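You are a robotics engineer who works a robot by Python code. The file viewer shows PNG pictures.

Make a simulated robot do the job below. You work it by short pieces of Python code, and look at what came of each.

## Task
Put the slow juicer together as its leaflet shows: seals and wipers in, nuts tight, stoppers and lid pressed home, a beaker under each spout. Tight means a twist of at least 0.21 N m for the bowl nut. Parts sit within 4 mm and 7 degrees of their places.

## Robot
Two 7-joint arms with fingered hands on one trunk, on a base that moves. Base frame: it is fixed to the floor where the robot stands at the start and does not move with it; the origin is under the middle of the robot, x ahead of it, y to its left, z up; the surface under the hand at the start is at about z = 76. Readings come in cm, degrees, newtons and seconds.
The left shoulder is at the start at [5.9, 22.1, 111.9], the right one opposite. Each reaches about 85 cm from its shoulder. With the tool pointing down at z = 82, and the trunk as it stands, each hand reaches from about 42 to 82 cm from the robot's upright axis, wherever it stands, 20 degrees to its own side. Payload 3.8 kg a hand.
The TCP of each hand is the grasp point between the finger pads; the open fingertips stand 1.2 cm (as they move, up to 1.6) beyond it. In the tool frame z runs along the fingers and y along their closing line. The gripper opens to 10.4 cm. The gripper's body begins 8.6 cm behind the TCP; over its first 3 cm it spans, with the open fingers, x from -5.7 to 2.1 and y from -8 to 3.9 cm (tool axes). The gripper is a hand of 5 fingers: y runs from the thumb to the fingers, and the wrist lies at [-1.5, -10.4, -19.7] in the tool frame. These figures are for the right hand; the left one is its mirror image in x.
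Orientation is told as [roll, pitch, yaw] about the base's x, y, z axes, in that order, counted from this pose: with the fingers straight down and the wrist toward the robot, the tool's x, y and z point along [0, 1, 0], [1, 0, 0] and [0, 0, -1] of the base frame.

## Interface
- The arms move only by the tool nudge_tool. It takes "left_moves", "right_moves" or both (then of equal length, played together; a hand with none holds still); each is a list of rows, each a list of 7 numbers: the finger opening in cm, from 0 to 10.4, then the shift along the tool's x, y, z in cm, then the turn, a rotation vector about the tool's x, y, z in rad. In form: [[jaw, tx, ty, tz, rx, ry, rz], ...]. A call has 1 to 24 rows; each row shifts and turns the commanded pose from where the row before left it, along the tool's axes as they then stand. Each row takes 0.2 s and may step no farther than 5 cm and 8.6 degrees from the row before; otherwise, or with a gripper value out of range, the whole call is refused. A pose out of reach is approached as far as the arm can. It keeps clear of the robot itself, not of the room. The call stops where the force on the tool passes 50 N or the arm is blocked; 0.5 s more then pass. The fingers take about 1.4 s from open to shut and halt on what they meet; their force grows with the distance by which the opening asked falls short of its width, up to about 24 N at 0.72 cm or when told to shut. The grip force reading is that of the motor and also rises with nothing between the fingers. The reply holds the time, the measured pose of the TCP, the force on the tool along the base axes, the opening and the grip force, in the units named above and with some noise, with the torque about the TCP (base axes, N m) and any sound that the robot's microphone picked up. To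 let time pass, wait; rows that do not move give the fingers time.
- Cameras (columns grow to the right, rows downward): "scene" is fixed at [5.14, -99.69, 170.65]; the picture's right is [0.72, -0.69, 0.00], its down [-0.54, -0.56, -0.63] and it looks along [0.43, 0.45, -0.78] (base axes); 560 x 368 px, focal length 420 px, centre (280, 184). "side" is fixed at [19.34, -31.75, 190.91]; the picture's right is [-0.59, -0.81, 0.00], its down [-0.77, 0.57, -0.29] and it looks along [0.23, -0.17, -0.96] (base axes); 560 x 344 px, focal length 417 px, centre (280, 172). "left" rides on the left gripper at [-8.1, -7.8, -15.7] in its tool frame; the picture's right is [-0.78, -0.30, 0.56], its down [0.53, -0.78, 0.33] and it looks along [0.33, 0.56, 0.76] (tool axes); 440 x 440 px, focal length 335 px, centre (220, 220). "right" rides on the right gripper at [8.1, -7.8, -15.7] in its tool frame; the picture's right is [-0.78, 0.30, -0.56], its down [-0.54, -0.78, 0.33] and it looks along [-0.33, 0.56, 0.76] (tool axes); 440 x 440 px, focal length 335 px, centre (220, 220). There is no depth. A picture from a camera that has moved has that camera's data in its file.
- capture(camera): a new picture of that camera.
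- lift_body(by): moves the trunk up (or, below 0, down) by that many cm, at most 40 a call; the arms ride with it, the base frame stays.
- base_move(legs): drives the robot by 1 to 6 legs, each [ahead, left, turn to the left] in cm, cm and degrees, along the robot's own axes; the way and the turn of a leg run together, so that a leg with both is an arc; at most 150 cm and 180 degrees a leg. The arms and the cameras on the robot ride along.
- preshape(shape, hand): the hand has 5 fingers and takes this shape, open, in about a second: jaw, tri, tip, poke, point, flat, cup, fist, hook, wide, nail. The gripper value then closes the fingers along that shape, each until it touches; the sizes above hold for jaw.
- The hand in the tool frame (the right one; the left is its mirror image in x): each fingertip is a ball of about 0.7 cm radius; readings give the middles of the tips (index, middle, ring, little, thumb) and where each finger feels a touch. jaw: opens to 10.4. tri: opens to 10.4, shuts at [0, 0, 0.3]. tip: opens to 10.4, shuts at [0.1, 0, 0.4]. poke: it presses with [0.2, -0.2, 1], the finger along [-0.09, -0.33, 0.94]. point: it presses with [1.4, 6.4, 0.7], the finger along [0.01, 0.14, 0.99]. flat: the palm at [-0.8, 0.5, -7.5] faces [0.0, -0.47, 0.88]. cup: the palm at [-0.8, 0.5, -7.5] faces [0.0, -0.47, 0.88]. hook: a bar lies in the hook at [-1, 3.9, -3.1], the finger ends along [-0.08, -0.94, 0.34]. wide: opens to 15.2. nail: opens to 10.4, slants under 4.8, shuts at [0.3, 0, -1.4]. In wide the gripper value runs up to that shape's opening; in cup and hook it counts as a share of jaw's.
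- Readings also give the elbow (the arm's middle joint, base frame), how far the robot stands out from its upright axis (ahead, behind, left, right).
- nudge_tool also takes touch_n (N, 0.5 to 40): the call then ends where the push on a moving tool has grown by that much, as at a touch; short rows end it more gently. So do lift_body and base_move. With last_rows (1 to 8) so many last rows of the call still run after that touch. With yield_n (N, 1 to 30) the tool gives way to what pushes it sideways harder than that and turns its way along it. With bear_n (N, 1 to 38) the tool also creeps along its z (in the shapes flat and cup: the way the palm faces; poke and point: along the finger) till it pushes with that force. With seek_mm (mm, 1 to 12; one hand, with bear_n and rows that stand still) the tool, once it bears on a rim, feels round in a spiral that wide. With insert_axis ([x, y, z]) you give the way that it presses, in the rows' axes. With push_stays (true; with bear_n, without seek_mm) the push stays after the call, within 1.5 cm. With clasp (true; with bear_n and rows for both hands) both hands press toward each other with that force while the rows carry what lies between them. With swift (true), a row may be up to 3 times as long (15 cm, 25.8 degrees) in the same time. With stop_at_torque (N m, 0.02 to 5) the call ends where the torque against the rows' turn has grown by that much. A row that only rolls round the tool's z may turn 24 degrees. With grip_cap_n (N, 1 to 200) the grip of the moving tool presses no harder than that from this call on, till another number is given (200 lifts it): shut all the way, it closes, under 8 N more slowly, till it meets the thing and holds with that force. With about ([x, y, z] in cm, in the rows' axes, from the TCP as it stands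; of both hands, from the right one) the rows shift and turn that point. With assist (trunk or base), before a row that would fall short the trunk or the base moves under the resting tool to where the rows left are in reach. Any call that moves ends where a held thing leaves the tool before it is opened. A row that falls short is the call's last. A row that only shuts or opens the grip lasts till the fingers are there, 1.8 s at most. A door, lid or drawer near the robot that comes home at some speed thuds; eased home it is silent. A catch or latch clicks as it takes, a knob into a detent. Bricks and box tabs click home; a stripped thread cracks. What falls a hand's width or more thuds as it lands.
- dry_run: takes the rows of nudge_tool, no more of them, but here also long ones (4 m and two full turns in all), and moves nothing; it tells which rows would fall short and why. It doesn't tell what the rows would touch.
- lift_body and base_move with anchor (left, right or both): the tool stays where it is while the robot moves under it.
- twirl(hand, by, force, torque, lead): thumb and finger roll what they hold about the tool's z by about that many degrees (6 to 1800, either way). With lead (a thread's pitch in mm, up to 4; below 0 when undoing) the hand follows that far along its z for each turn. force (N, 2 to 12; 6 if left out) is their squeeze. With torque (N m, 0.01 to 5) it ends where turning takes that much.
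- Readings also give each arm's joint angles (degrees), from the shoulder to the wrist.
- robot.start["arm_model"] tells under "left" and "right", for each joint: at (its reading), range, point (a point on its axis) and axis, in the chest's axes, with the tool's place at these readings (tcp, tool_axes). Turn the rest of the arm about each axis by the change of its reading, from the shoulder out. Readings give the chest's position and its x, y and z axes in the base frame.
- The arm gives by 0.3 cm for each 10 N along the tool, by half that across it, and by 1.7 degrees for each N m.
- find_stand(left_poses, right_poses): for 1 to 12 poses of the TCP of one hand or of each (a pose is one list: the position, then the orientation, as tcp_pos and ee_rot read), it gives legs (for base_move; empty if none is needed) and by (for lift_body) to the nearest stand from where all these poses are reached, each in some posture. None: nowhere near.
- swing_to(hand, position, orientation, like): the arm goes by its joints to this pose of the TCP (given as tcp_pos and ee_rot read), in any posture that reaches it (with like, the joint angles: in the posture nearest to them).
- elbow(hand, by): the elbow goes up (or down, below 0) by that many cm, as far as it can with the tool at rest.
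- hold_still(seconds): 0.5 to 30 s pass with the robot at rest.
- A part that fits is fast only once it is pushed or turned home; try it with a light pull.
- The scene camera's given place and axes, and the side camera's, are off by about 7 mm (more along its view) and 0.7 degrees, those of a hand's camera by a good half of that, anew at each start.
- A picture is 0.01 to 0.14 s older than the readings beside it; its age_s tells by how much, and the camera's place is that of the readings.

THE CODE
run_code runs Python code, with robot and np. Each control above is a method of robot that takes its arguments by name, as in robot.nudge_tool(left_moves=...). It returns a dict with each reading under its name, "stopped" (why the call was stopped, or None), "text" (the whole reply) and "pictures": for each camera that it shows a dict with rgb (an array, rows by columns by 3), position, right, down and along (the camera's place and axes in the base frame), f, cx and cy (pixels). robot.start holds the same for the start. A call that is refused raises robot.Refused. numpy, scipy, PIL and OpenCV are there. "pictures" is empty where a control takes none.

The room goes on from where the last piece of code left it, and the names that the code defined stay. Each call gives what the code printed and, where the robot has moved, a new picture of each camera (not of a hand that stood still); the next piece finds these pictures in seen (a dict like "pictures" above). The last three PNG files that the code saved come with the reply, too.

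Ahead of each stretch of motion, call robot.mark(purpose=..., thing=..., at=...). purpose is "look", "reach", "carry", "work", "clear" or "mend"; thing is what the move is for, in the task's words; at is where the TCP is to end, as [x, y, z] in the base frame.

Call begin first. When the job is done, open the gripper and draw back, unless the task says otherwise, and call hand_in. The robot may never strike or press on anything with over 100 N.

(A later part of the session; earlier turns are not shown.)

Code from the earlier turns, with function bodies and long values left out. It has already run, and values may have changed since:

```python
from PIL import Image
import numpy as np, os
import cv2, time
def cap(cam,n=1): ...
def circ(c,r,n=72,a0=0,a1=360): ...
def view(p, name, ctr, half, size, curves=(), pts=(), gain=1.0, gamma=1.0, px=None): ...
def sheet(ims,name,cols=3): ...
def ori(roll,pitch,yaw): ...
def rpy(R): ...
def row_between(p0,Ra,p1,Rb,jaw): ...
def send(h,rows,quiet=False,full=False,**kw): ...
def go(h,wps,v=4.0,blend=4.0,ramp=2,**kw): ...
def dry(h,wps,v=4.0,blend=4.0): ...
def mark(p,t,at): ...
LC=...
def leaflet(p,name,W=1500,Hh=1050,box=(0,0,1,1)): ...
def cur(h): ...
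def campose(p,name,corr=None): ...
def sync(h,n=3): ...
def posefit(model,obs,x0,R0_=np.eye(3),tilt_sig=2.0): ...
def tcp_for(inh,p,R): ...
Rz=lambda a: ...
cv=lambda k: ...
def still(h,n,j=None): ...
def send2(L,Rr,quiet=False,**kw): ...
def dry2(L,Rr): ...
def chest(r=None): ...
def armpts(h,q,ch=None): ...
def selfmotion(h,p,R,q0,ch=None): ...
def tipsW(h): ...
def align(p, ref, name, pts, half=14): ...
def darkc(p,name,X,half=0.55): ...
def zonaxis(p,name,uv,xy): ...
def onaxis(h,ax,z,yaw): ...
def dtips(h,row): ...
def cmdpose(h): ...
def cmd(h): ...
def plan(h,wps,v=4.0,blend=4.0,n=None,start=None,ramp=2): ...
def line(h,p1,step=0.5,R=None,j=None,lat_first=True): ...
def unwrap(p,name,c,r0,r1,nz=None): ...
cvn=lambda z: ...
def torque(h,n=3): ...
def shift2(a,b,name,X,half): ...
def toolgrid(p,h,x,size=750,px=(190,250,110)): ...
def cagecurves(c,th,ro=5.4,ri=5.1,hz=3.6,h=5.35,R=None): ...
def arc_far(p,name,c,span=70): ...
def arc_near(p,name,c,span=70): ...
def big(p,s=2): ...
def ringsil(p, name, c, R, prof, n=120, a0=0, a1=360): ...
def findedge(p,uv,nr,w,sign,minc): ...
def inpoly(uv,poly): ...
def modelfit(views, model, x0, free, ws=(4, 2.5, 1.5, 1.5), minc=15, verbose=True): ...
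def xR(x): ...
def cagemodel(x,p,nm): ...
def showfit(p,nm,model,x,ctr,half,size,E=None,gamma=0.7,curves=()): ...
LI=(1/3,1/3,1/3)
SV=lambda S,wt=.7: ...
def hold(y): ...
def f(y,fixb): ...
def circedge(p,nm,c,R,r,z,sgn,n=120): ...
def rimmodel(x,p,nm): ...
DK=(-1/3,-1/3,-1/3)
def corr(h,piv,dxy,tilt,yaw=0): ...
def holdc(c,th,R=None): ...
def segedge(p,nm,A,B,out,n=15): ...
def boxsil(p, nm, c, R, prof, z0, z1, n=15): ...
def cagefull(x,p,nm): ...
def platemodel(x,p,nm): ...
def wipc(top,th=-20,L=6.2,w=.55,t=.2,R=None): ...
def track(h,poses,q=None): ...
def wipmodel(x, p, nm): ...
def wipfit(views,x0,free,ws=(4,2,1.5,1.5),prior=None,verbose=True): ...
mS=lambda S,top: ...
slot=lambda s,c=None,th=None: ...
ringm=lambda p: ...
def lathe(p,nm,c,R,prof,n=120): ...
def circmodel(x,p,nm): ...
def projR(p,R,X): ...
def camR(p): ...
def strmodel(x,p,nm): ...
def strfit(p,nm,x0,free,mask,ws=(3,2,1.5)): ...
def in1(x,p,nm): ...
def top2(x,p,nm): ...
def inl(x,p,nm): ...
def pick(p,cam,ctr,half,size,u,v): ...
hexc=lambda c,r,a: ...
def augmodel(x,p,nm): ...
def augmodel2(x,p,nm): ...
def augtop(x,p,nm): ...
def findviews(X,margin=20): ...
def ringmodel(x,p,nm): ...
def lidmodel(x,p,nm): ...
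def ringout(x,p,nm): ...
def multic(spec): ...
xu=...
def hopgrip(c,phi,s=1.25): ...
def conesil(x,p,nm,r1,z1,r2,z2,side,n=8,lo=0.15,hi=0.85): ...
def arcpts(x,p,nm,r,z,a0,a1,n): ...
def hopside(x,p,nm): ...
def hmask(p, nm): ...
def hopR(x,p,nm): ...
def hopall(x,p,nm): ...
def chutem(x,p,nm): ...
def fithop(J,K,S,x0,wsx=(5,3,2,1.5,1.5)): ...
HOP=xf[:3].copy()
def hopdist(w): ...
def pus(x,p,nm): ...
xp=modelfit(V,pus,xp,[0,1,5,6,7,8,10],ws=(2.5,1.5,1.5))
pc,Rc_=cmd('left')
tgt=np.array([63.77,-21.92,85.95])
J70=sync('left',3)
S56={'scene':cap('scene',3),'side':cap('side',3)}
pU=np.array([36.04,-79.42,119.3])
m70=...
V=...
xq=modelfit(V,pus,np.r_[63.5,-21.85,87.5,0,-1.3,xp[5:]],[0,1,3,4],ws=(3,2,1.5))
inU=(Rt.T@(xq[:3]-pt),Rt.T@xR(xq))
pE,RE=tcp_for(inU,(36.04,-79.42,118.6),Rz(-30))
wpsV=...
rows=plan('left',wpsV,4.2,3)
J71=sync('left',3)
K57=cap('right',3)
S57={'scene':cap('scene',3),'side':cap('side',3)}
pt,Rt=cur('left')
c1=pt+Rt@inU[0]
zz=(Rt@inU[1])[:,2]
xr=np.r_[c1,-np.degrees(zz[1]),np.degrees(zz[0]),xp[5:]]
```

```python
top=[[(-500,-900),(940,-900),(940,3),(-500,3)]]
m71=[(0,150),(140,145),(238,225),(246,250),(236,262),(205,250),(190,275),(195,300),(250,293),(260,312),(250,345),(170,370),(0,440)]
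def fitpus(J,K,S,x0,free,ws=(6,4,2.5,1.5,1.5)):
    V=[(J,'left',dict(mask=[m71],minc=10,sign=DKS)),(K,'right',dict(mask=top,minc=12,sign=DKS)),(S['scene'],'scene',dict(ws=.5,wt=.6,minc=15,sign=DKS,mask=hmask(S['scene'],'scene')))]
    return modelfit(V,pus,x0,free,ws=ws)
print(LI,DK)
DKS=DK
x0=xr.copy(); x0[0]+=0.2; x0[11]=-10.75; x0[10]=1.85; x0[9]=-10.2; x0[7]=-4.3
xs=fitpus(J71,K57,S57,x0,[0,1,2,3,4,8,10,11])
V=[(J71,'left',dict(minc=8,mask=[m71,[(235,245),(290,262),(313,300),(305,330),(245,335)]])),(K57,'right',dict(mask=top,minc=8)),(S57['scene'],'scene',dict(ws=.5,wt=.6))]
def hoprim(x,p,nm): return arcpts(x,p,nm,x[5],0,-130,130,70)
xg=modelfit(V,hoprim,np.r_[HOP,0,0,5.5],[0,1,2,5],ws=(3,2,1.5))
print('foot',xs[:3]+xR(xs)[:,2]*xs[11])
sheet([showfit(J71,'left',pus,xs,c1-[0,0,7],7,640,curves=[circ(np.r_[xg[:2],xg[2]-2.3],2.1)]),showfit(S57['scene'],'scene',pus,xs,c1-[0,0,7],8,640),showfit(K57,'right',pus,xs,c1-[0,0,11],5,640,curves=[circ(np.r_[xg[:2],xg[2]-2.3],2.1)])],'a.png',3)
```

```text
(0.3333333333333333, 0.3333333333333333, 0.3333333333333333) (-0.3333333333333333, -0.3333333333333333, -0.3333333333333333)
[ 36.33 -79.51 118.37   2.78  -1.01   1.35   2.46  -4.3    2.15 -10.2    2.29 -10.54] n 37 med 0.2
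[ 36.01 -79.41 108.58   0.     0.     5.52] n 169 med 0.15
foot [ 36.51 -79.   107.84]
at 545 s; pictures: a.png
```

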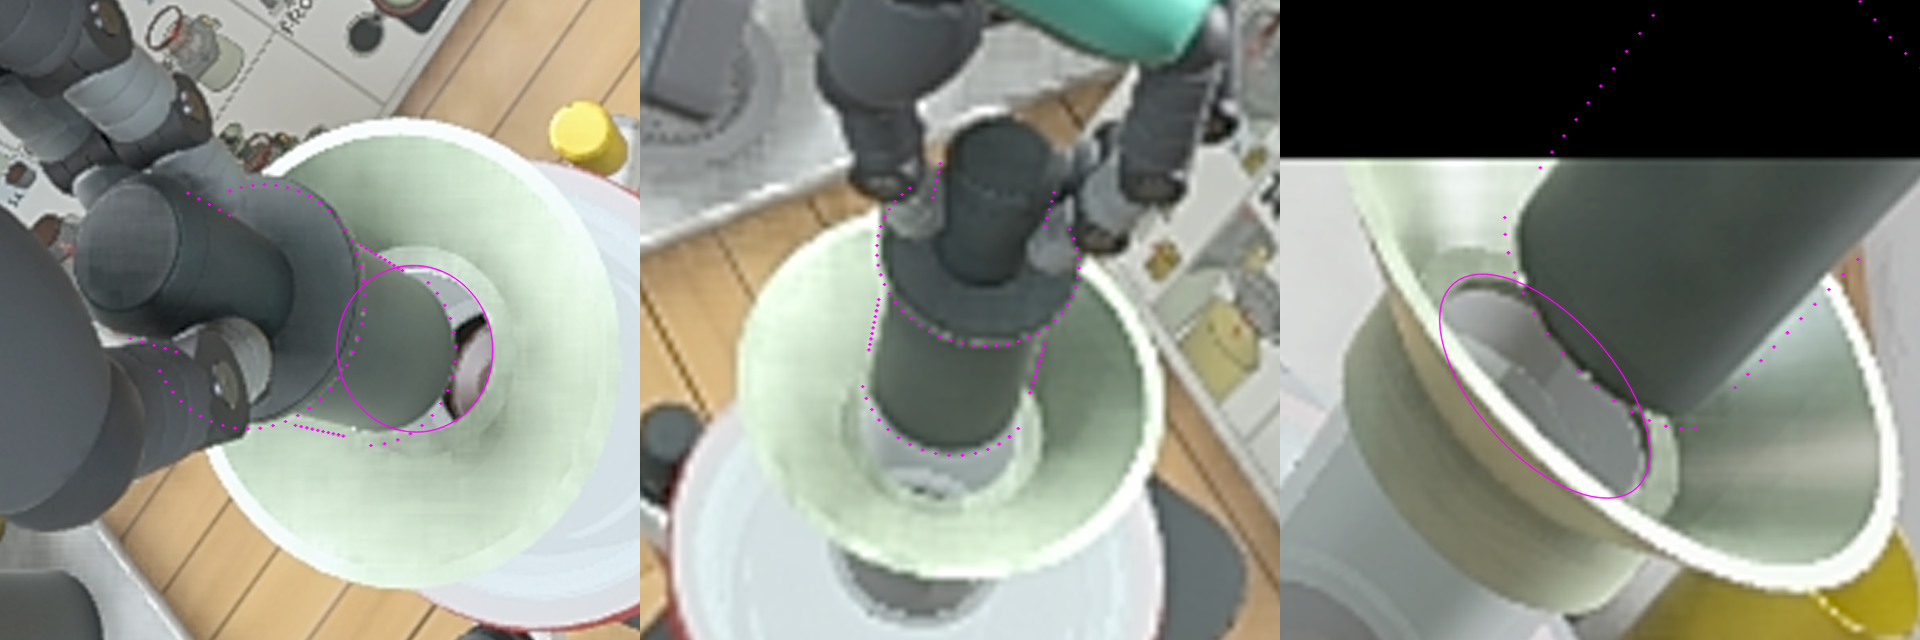

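```python
DKS=LI
xs=fitpus(J71,K57,S57,x0,[0,1,2,3,4,8,10,11])
print('foot',xs[:3]+xR(xs)[:,2]*xs[11])
sheet([showfit(J71,'left',pus,xs,c1-[0,0,7],7,640,curves=[circ(np.r_[xg[:2],xg[2]-2.3],2.1)]),showfit(S57['scene'],'scene',pus,xs,c1-[0,0,7],8,640),showfit(K57,'right',pus,xs,c1-[0,0,11],5,640,curves=[circ(np.r_[xg[:2],xg[2]-2.3],2.1)])],'a.png',3)
```

```text
[ 36.22 -79.65 118.98   2.81  -0.73   1.35   2.46  -4.3    2.   -10.2    2.04 -11.16] n 126 med 0.14
foot [ 36.36 -79.11 107.83]
at 545 s; pictures: a.png
```

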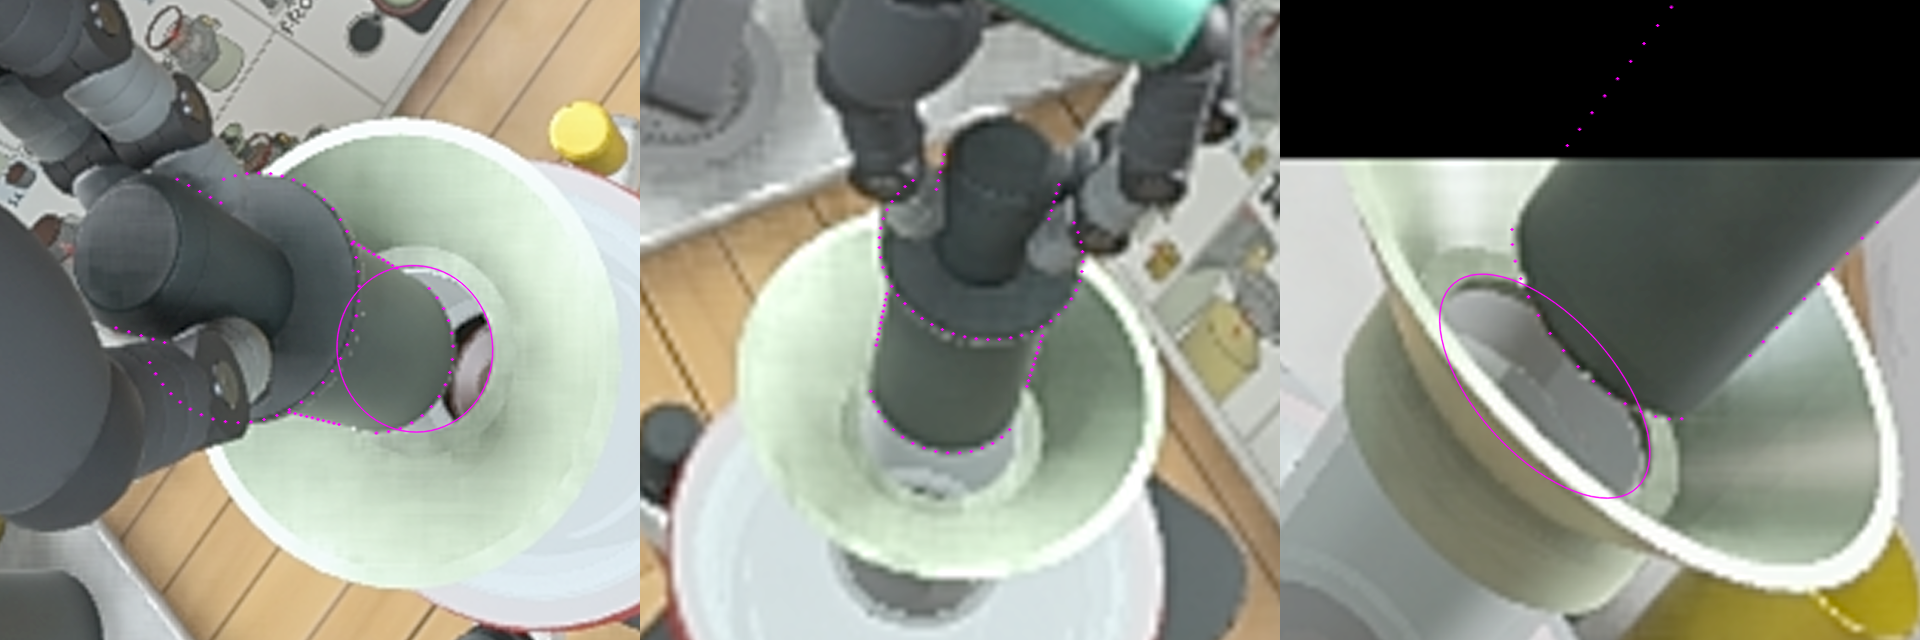

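```python
def pus(x,p,nm):
    parts=[arcpts(x,p,nm,x[6],x[7],92,135,10),arcpts(x,p,nm,x[6],x[7],-135,-92,10),arcpts(x,p,nm,x[6],x[7]-.33,55,88,8),arcpts(x,p,nm,x[6],x[7]-.33,-88,-55,8),arcpts(x,p,nm,x[10],x[11],-50,50,16)]
    for s in (1,-1):
        parts+=[conesil(x,p,nm,x[8],-7.4 if nm!='right' else -8.3,x[8]+1e-4,x[9],s,12,.05,.95),conesil(x,p,nm,x[5],-0.5,x[5]+1e-4,-2.2,s,5,.05,.95)]
    return np.concatenate([a for a,b in parts]),np.concatenate([b for a,b in parts])
x0=np.r_[36.2,-79.6,118.62,2.5,-0.7,1.33,2.44,-4.1,1.95,-10.5,1.8,-11.0]
xs=fitpus(J71,K57,S57,x0,[0,1,3,4,6,8,10,11],ws=(3,2,1.5,1.5))
print('foot',xs[:3]+xR(xs)[:,2]*xs[11])
sheet([showfit(J71,'left',pus,xs,c1-[0,0,5],6,640,curves=[circ(np.r_[xg[:2],xg[2]-2.3],2.1)]),showfit(S57['scene'],'scene',pus,xs,c1-[0,0,6],7,640),showfit(K57,'right',pus,xs,c1-[0,0,11],4,640,curves=[circ(np.r_[xg[:2],xg[2]-2.3],2.1)])],'a.png',3)
```

```text
[ 36.45 -79.58 118.62   2.44   0.71   1.33   2.49  -4.1    1.99 -10.5    2.03 -10.83] n 117 med 0.14
foot [ 36.32 -79.12 107.8 ]
at 545 s; pictures: a.png
```

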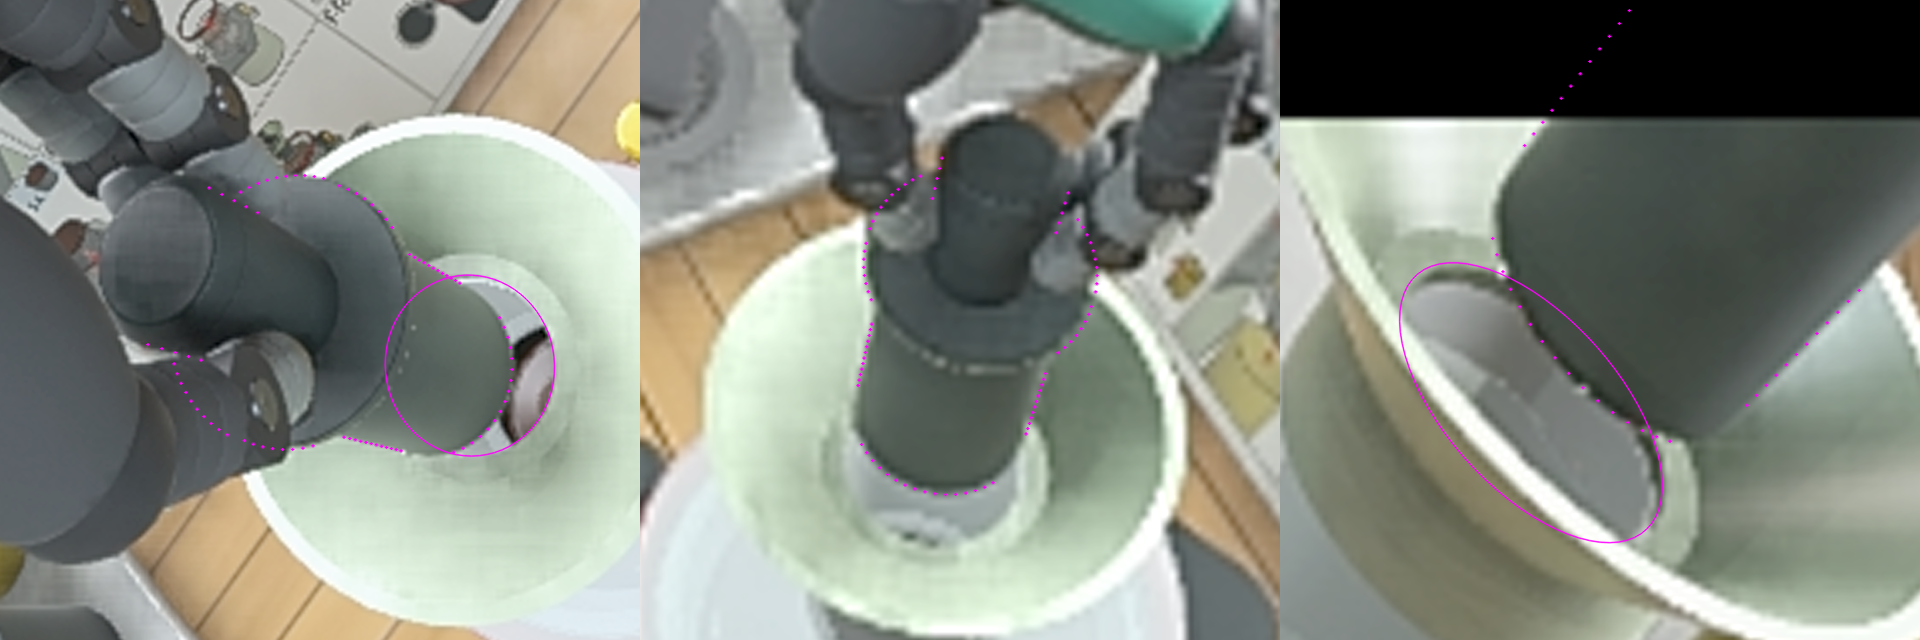

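```python
ft=np.array([36.33,-79.12,107.8])
p1,R1=corr('left',ft,np.array([36.02,-79.41])-ft[:2],(2.9,-0.4)); p1=p1+[0,0,-1.0]
r=go('left',[(p1,R1,0)],v=0.45,full=True)
J72=sync('left',3); K58=cap('right',3); S58={'scene':cap('scene',3),'side':cap('side',3)}
x0=np.r_[36.02,-79.41,117.62,0,0,1.33,2.47,-4.1,1.98,-10.5,1.98,-10.85]
xt=fitpus(J72,K58,S58,x0,[0,1,3,4,11],ws=(4,3,2,1.5,1.5)); c1=xt[:3]
print('foot',xt[:3]+xR(xt)[:,2]*xt[11])
xg=modelfit([(J72,'left',dict(minc=8,mask=[m71,[(235,245),(290,262),(313,300),(305,330),(245,335)]])),(K58,'right',dict(mask=top,minc=8)),(S58['scene'],'scene',dict(ws=.5,wt=.6))],hoprim,np.r_[HOP,0,0,5.5],[0,1,2,5],ws=(3,2,1.5))
sheet([showfit(J72,'left',pus,xt,c1-[0,0,6],6,640),showfit(S58['scene'],'scene',pus,xt,c1-[0,0,6],7,640),showfit(K58,'right',pus,xt,c1-[0,0,10.5],4,640)],'a.png',3)
```

```text
t 546.6 stopped: None
  left pos [35.85, -79.45, 116.12] rot [-2.8, 0.1, -45.1] F [0.0, 0.7, -0.6] T [0.01, -0.03, 0.04] open 1.54 grip 10.1
   q [132.6, -7.0, -86.8, 65.7, 91.5, -78.8, 56.9] elbow [34.18, -38.76, 127.56]
   tips [[-0.95, 1.3, 0.42], [0.75, 1.35, 0.42], [2.42, -0.49, -6.49], [3.73, -0.44, -6.99], [0.01, -1.85, 0.39]]
   | left_touch: [[-0.54, 0.95, 0.4], [0.54, 1.02, 0.4], -, -, [0.03, -1.43, 0.31]]
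   | left joints allow a turn about the tool's z of: [80.0, -30.0]
[ 36.16 -79.39 117.62   0.16   2.07   1.33   2.47  -4.1    1.98 -10.5    1.98 -10.87] n 122 med 0.19
foot [ 35.77 -79.36 106.76]
[ 35.98 -79.41 108.58   0.     0.     5.51] n 161 med 0.15
at 547 s; pictures: scene, left, side, a.png
```

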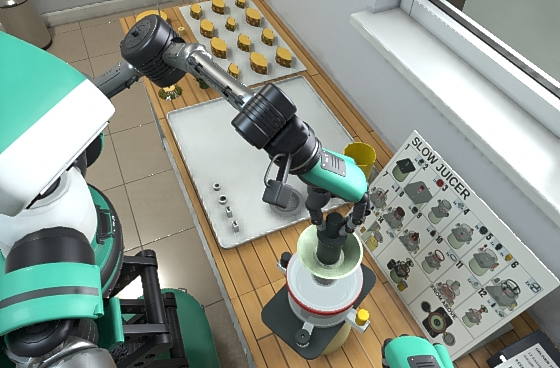

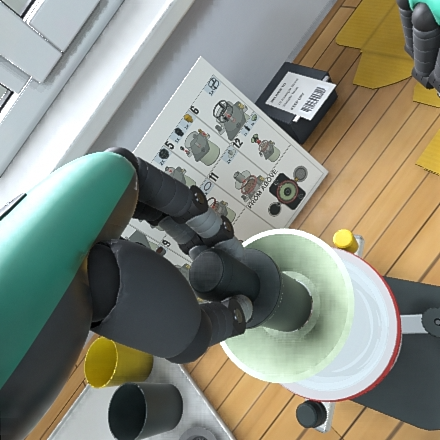

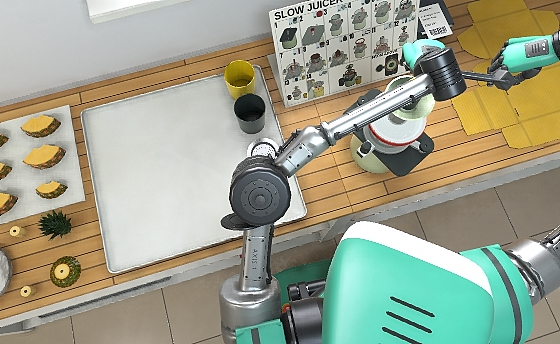

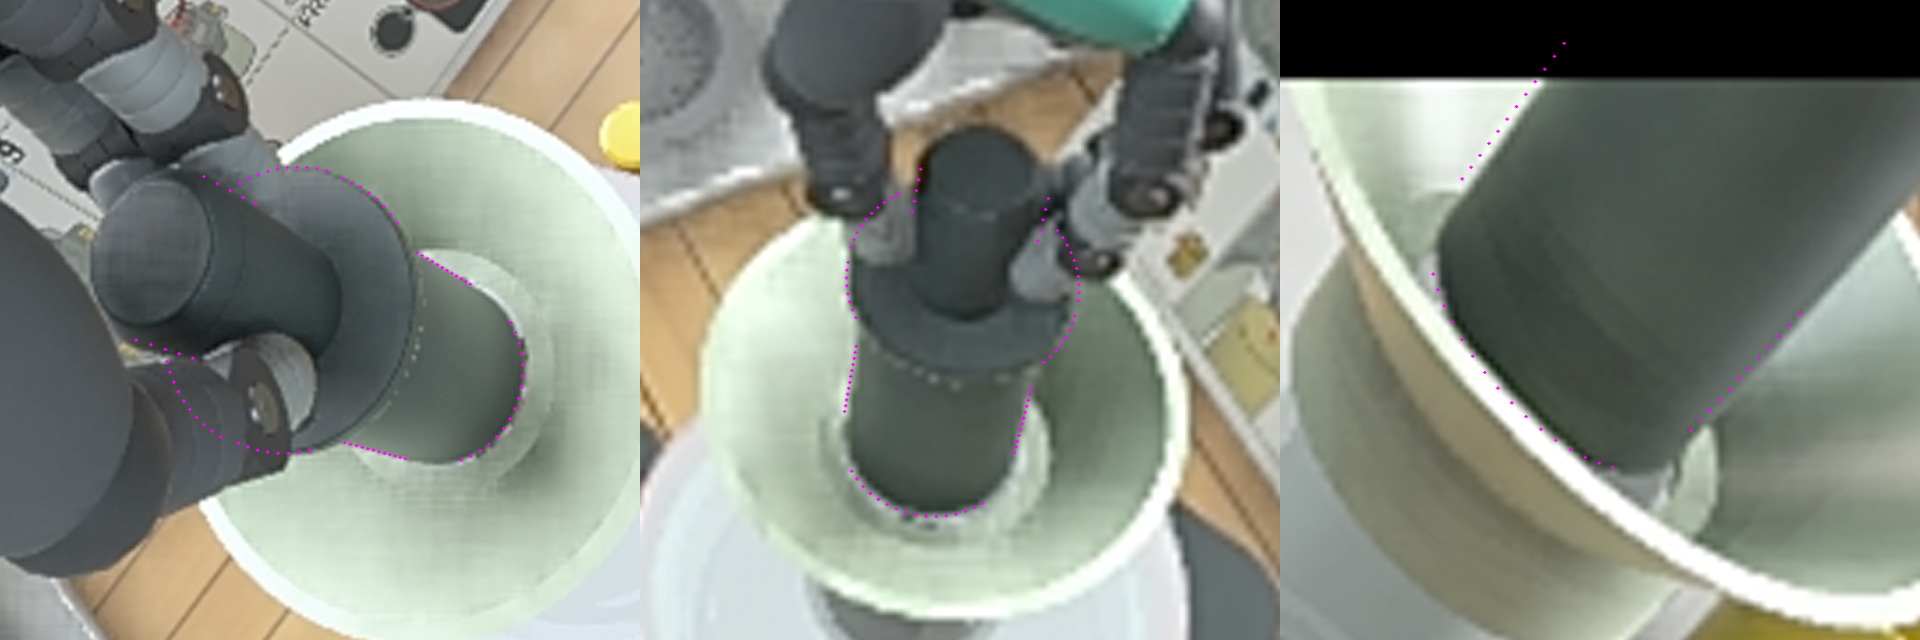

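```python
p1,R1=cmd('left')
rows=line('left',p1+[0.17,-0.03,-2.0],step=0.25)
r=send('left',rows,full=True,touch_n=2.5)
J73=sync('left',3); K59=cap('right',3); S59={'scene':cap('scene',3),'side':cap('side',3)}
c1=cur('left')[0]+[0,0,1.5]
sheet([view(J73,'left',c1-[0,0,6],6,640,gamma=.7),view(S59['scene'],'scene',c1-[0,0,6],7,640,gamma=.7),view(K59,'right',c1-[0,0,10.5],6,640,gamma=.7)],'a.png',3)
```

```text
t 548.6 stopped: None
  left pos [36.17, -79.62, 114.12] rot [-2.7, 0.2, -45.1] F [-0.1, -0.2, -0.8] T [-0.03, -0.01, 0.0] open 1.54 grip 9.9
   q [130.8, -6.2, -87.8, 68.3, 89.9, -77.3, 58.6] elbow [34.86, -38.44, 126.87]
   tips [[-0.95, 1.3, 0.42], [0.75, 1.35, 0.42], [2.42, -0.49, -6.49], [3.73, -0.44, -6.99], [0.01, -1.85, 0.39]]
   | left_touch: [[-0.55, 1.02, 0.44], [0.59, 1.05, 0.37], -, -, [0.05, -1.34, 0.36]]
   | left joints allow a turn about the tool's z of: [90.0, -40.0]
at 549 s; pictures: scene, left, side, a.png
```

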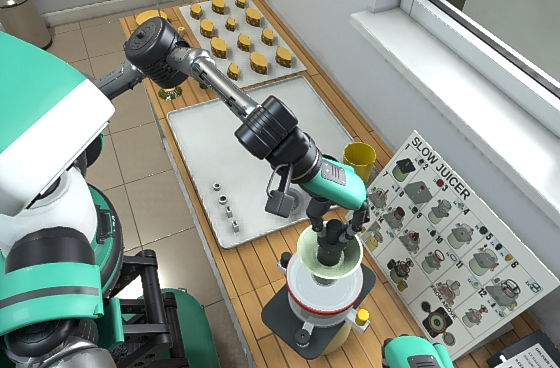

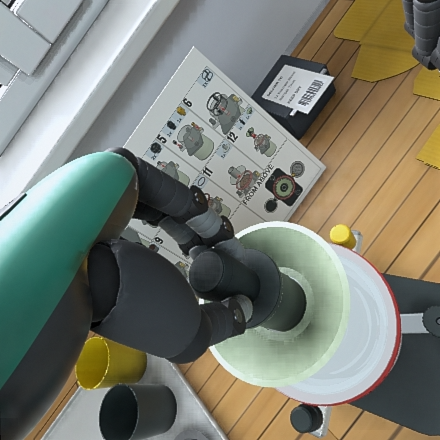

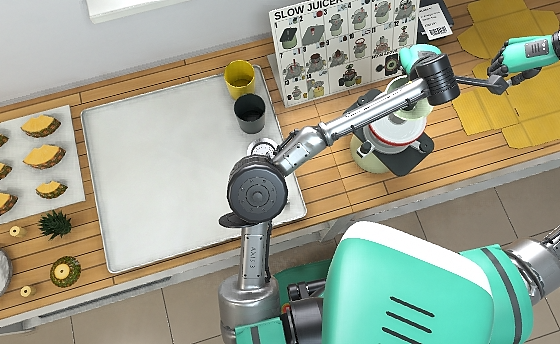

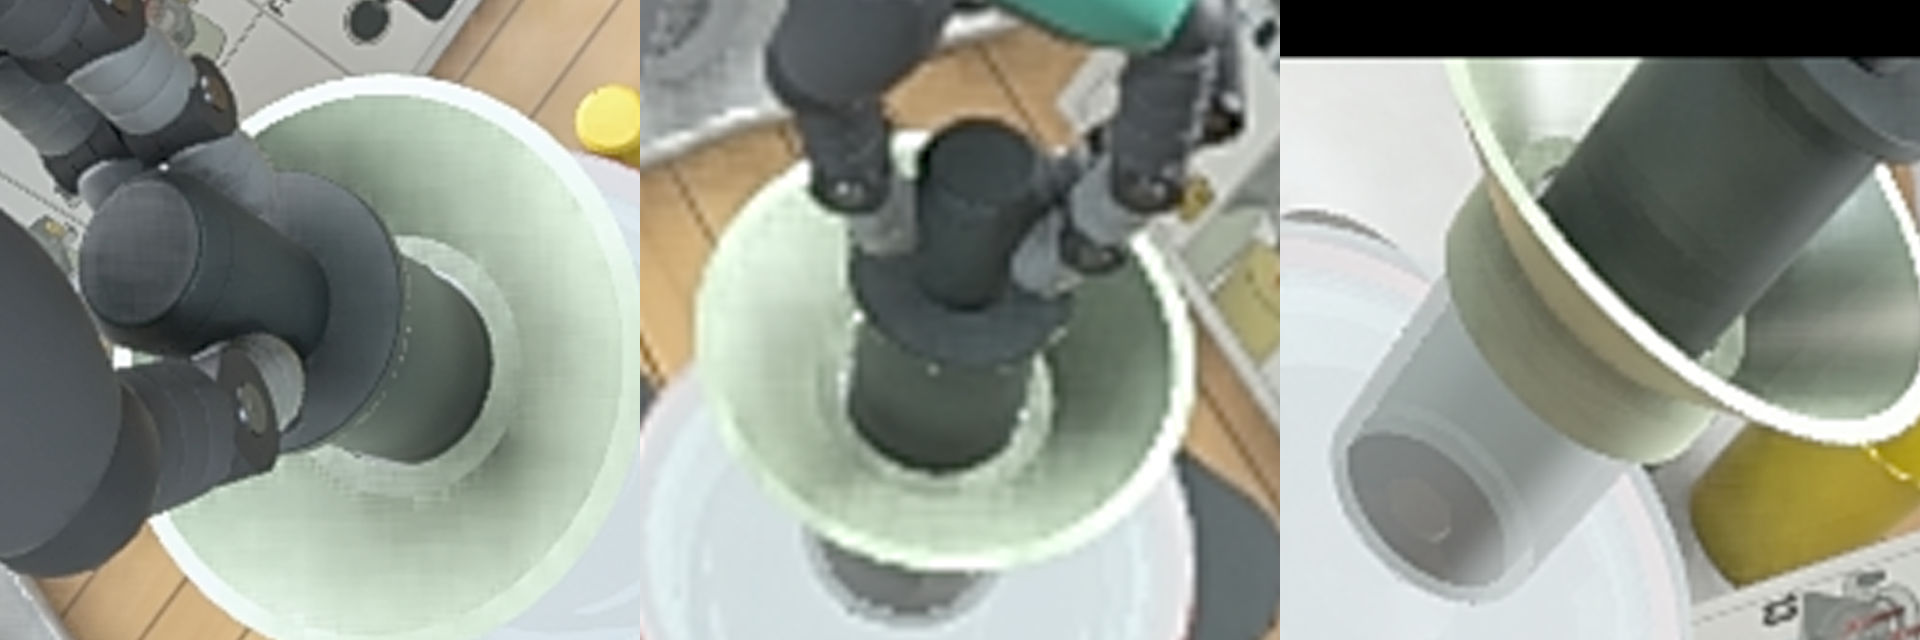

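```python
p1,R1=cmd('left'); pt,Rt=cur('left')
dz=109.15-pt[2]
ps=[p1+np.array([-0.05,0.07,0])*min(1,(i+1)/4)+[0,0,z] for i,z in enumerate(list(np.linspace(0,dz+0.6,10)[1:])+[dz+0.4,dz+0.2,dz])]
rows=[];pp=p1
for p in ps: rows.append([float(x) for x in row_between(pp,R1,p,R1,0)]); pp=p
r=send('left',rows+still('left',1,0),full=True,touch_n=3)
J74=sync('left',3); K60=cap('right',3); S60={'scene':cap('scene',3),'side':cap('side',3)}
c1=cur('left')[0]+[0,0,1.5]
sheet([view(J74,'left',c1-[0,0,3],6,640,gamma=.7),view(S60['scene'],'scene',c1-[0,0,4],7,640,gamma=.7),view(K60,'right',c1-[0,0,6],7,640,gamma=.7)],'a.png',3)
```

```text
t 551.4 stopped: None
  left pos [36.19, -79.53, 109.25] rot [-2.7, 0.2, -45.1] F [-0.1, 0.0, -0.6] T [-0.01, 0.0, 0.0] open 1.53 grip 10.3
   q [128.8, -4.2, -92.0, 75.3, 87.7, -73.0, 63.9] elbow [35.96, -38.08, 125.32]
   tips [[-0.87, 1.31, 0.41], [0.75, 1.35, 0.42], [2.42, -0.49, -6.49], [3.73, -0.44, -6.99], [0.02, -2.03, 0.3]]
   | left_touch: [[-0.74, 0.86, 0.41], [0.54, 0.94, 0.43], -, -, [0.02, -1.41, 0.34]]
   | left joints allow a turn about the tool's z of: [100.0, -40.0]
at 551 s; pictures: scene, left, side, a.png
```

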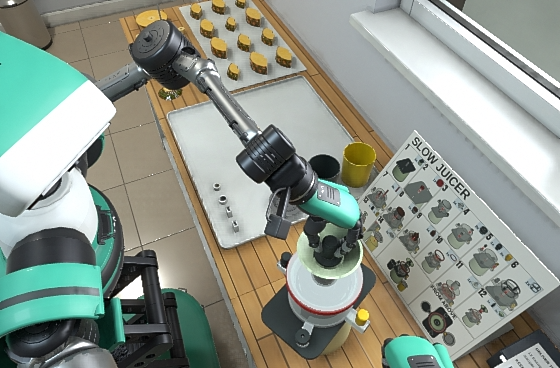

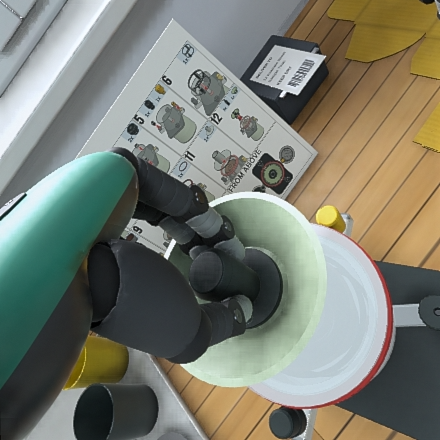

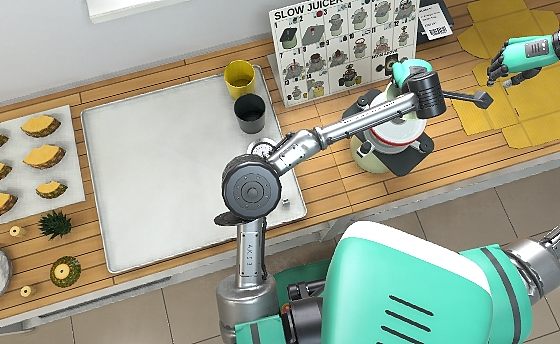

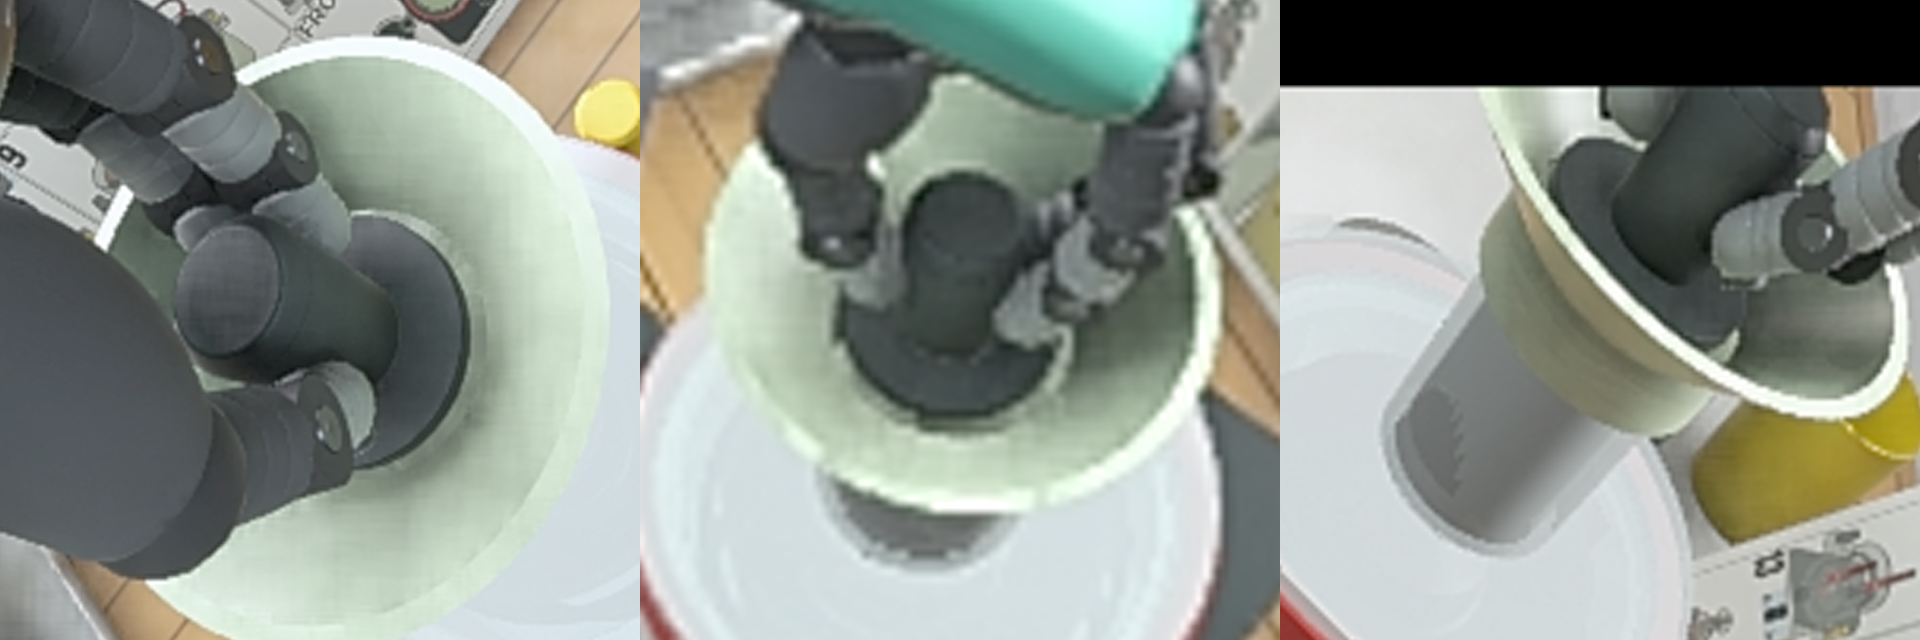

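```python
Xl=np.array([55,-100,83.])
print(findviews(Xl)[:10])
Xl2=np.array([64,-70,81.]); print(findviews(Xl2)[:10])
```

```text
[(39.3, 'J7', 'left'), (39.5, 'J6', 'left'), (39.8, 'J8', 'left'), (39.9, 'J38', 'left'), (40.6, 'K4', 'right'), (42.0, 'K15', 'right'), (42.1, 'J39', 'left'), (42.1, 'J5', 'left'), (42.5, 'J24', 'left'), (42.7, 'K14', 'right')]
[(33.2, 'J7', 'left'), (33.4, 'J6', 'left'), (36.0, 'J5', 'left'), (40.6, 'K15', 'right'), (41.3, 'K14', 'right'), (42.0, 'K23', 'right'), (42.2, 'K22', 'right'), (42.3, 'K29', 'right'), (43.0, 'K13', 'right'), (43.2, 'J13', 'left')]
at 551 s; pictures: none, as the robot has not moved
```

```python
def stackleaf(box,W,H,maxn=14):
    bl,br,tr,tl=LC; u=(box[0]+box[2])/2; v=(box[1]+box[3])/2; X=(1-v)*((1-u)*tl+u*tr)+v*((1-u)*bl+u*br)
    nrm=np.cross(br-bl,tl-bl); nrm/=np.linalg.norm(nrm)
    out=[]
    for d,nm,cam in findviews(X,45):
        p=globals()[nm]; t,_=campose(p,cam); c=abs((t-X)@nrm)/np.linalg.norm(t-X)
        out.append((d/np.sqrt(c),nm,cam))
    out.sort(); return [(nm,leaflet(globals()[nm],cam,W,H,box)) for s,nm,cam in out[:maxn]]
L=stackleaf((0.62,0.70,1.0,1.0),480,270,20)
ims=[]
for nm,im in L:
    im=im.copy(); cv2.putText(im,nm,(5,20),0,.7,(255,0,0),2); ims.append(im)
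sheet(ims,'a.png',4)
print(np.linalg.norm(LC[1]-LC[0]),np.linalg.norm(LC[3]-LC[0]))
```

```text
41.97839967402333 29.988522504945767
at 551 s; pictures: a.png
```

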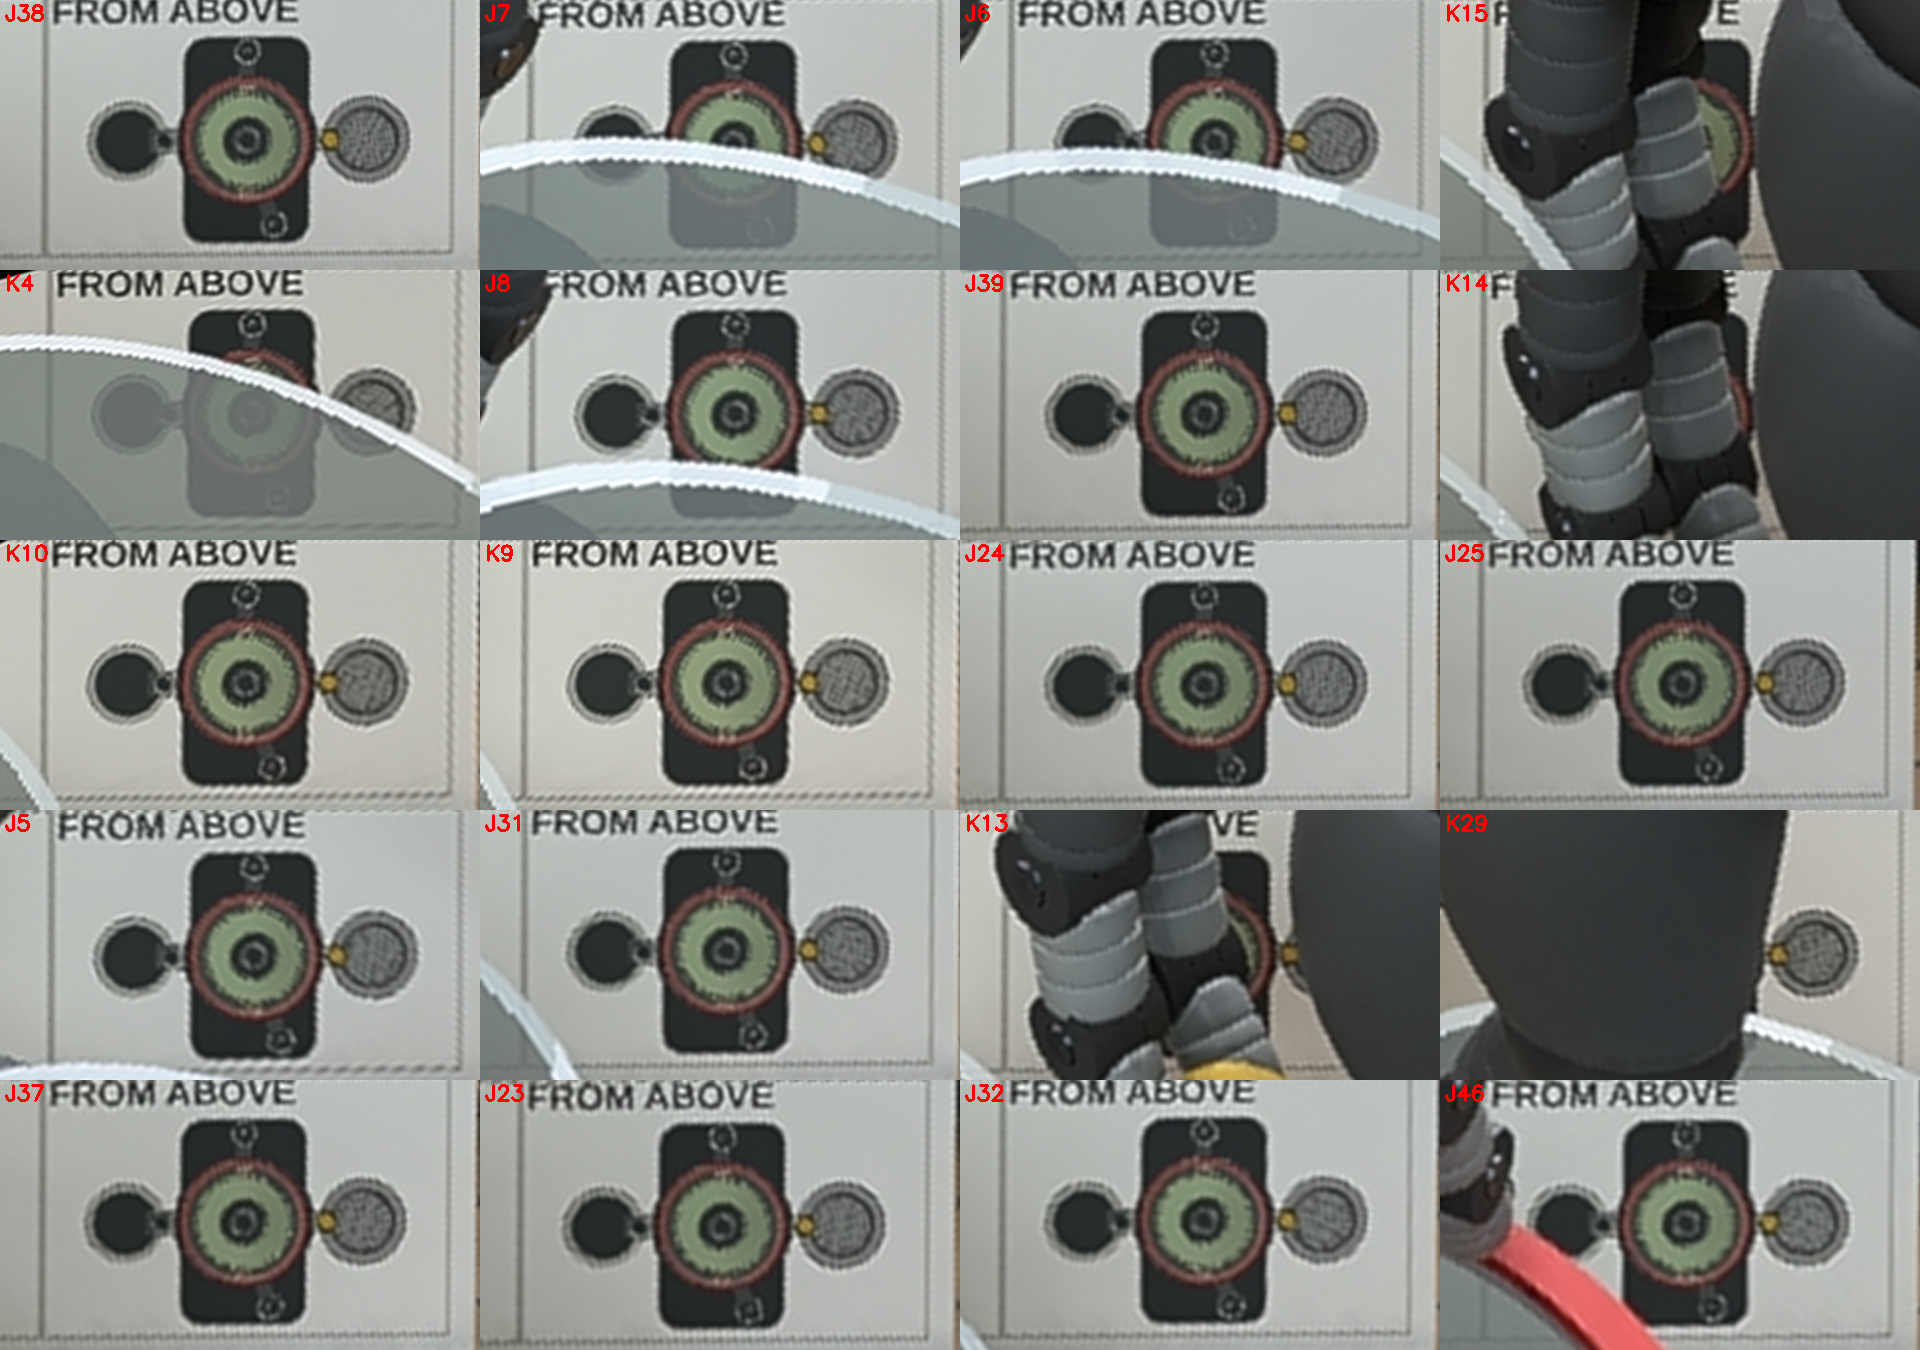

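```python
def stack(names,box,W,H):
    ims=[leaflet(globals()[n],'left' if n[0]=='J' else 'right',W,H,box).astype(np.float32) for n in names]
    g=lambda im:cv2.GaussianBlur(im.mean(2),(0,0),3)
    ref=g(ims[0]); acc=[ims[0]/np.percentile(ims[0],80,axis=(0,1))]
    for im in ims[1:]:
        (dx,dy),_=cv2.phaseCorrelate(ref.astype(np.float64),g(im).astype(np.float64))
        M=np.array([[1,0,dx],[0,1,dy]],np.float32)
        try:
            cc,M=cv2.findTransformECC(ref,g(im),M,cv2.MOTION_AFFINE,(3,100,1e-6))
        except Exception as e: continue
        if cc>0.93:
            w=cv2.warpAffine(im,M,(W,H),flags=cv2.INTER_LINEAR+cv2.WARP_INVERSE_MAP,borderMode=cv2.BORDER_REPLICATE); acc.append(w/np.percentile(w,80,axis=(0,1)))
    print(len(acc)); return np.mean(acc,0)*215
box=(0.67,0.725,0.97,0.985); W=int(0.30*41.98*140); H=int(0.26*29.99*140)
A=stack(['J38','J39','K10','K9','J24','J25','J31','J37','J23','J32'],box,W,H)
B=A+1.2*(A-cv2.GaussianBlur(A,(0,0),12))
Image.fromarray(np.clip(255*(np.clip(B,0,255)/255)**0.7,0,255).astype(np.uint8)).save('a.png'); TOPV=A; print(W,H)
L=stackleaf((0.0,0.70,0.66,1.0),940,305,10)
ims=[]
for nm,im in L:
    im=im.copy(); cv2.putText(im,nm,(5,20),0,.7,(255,0,0),2); ims.append(im)
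sheet(ims,'b.png',2)
```

```text
10
1763 1091
at 551 s; pictures: a.png, b.png
```

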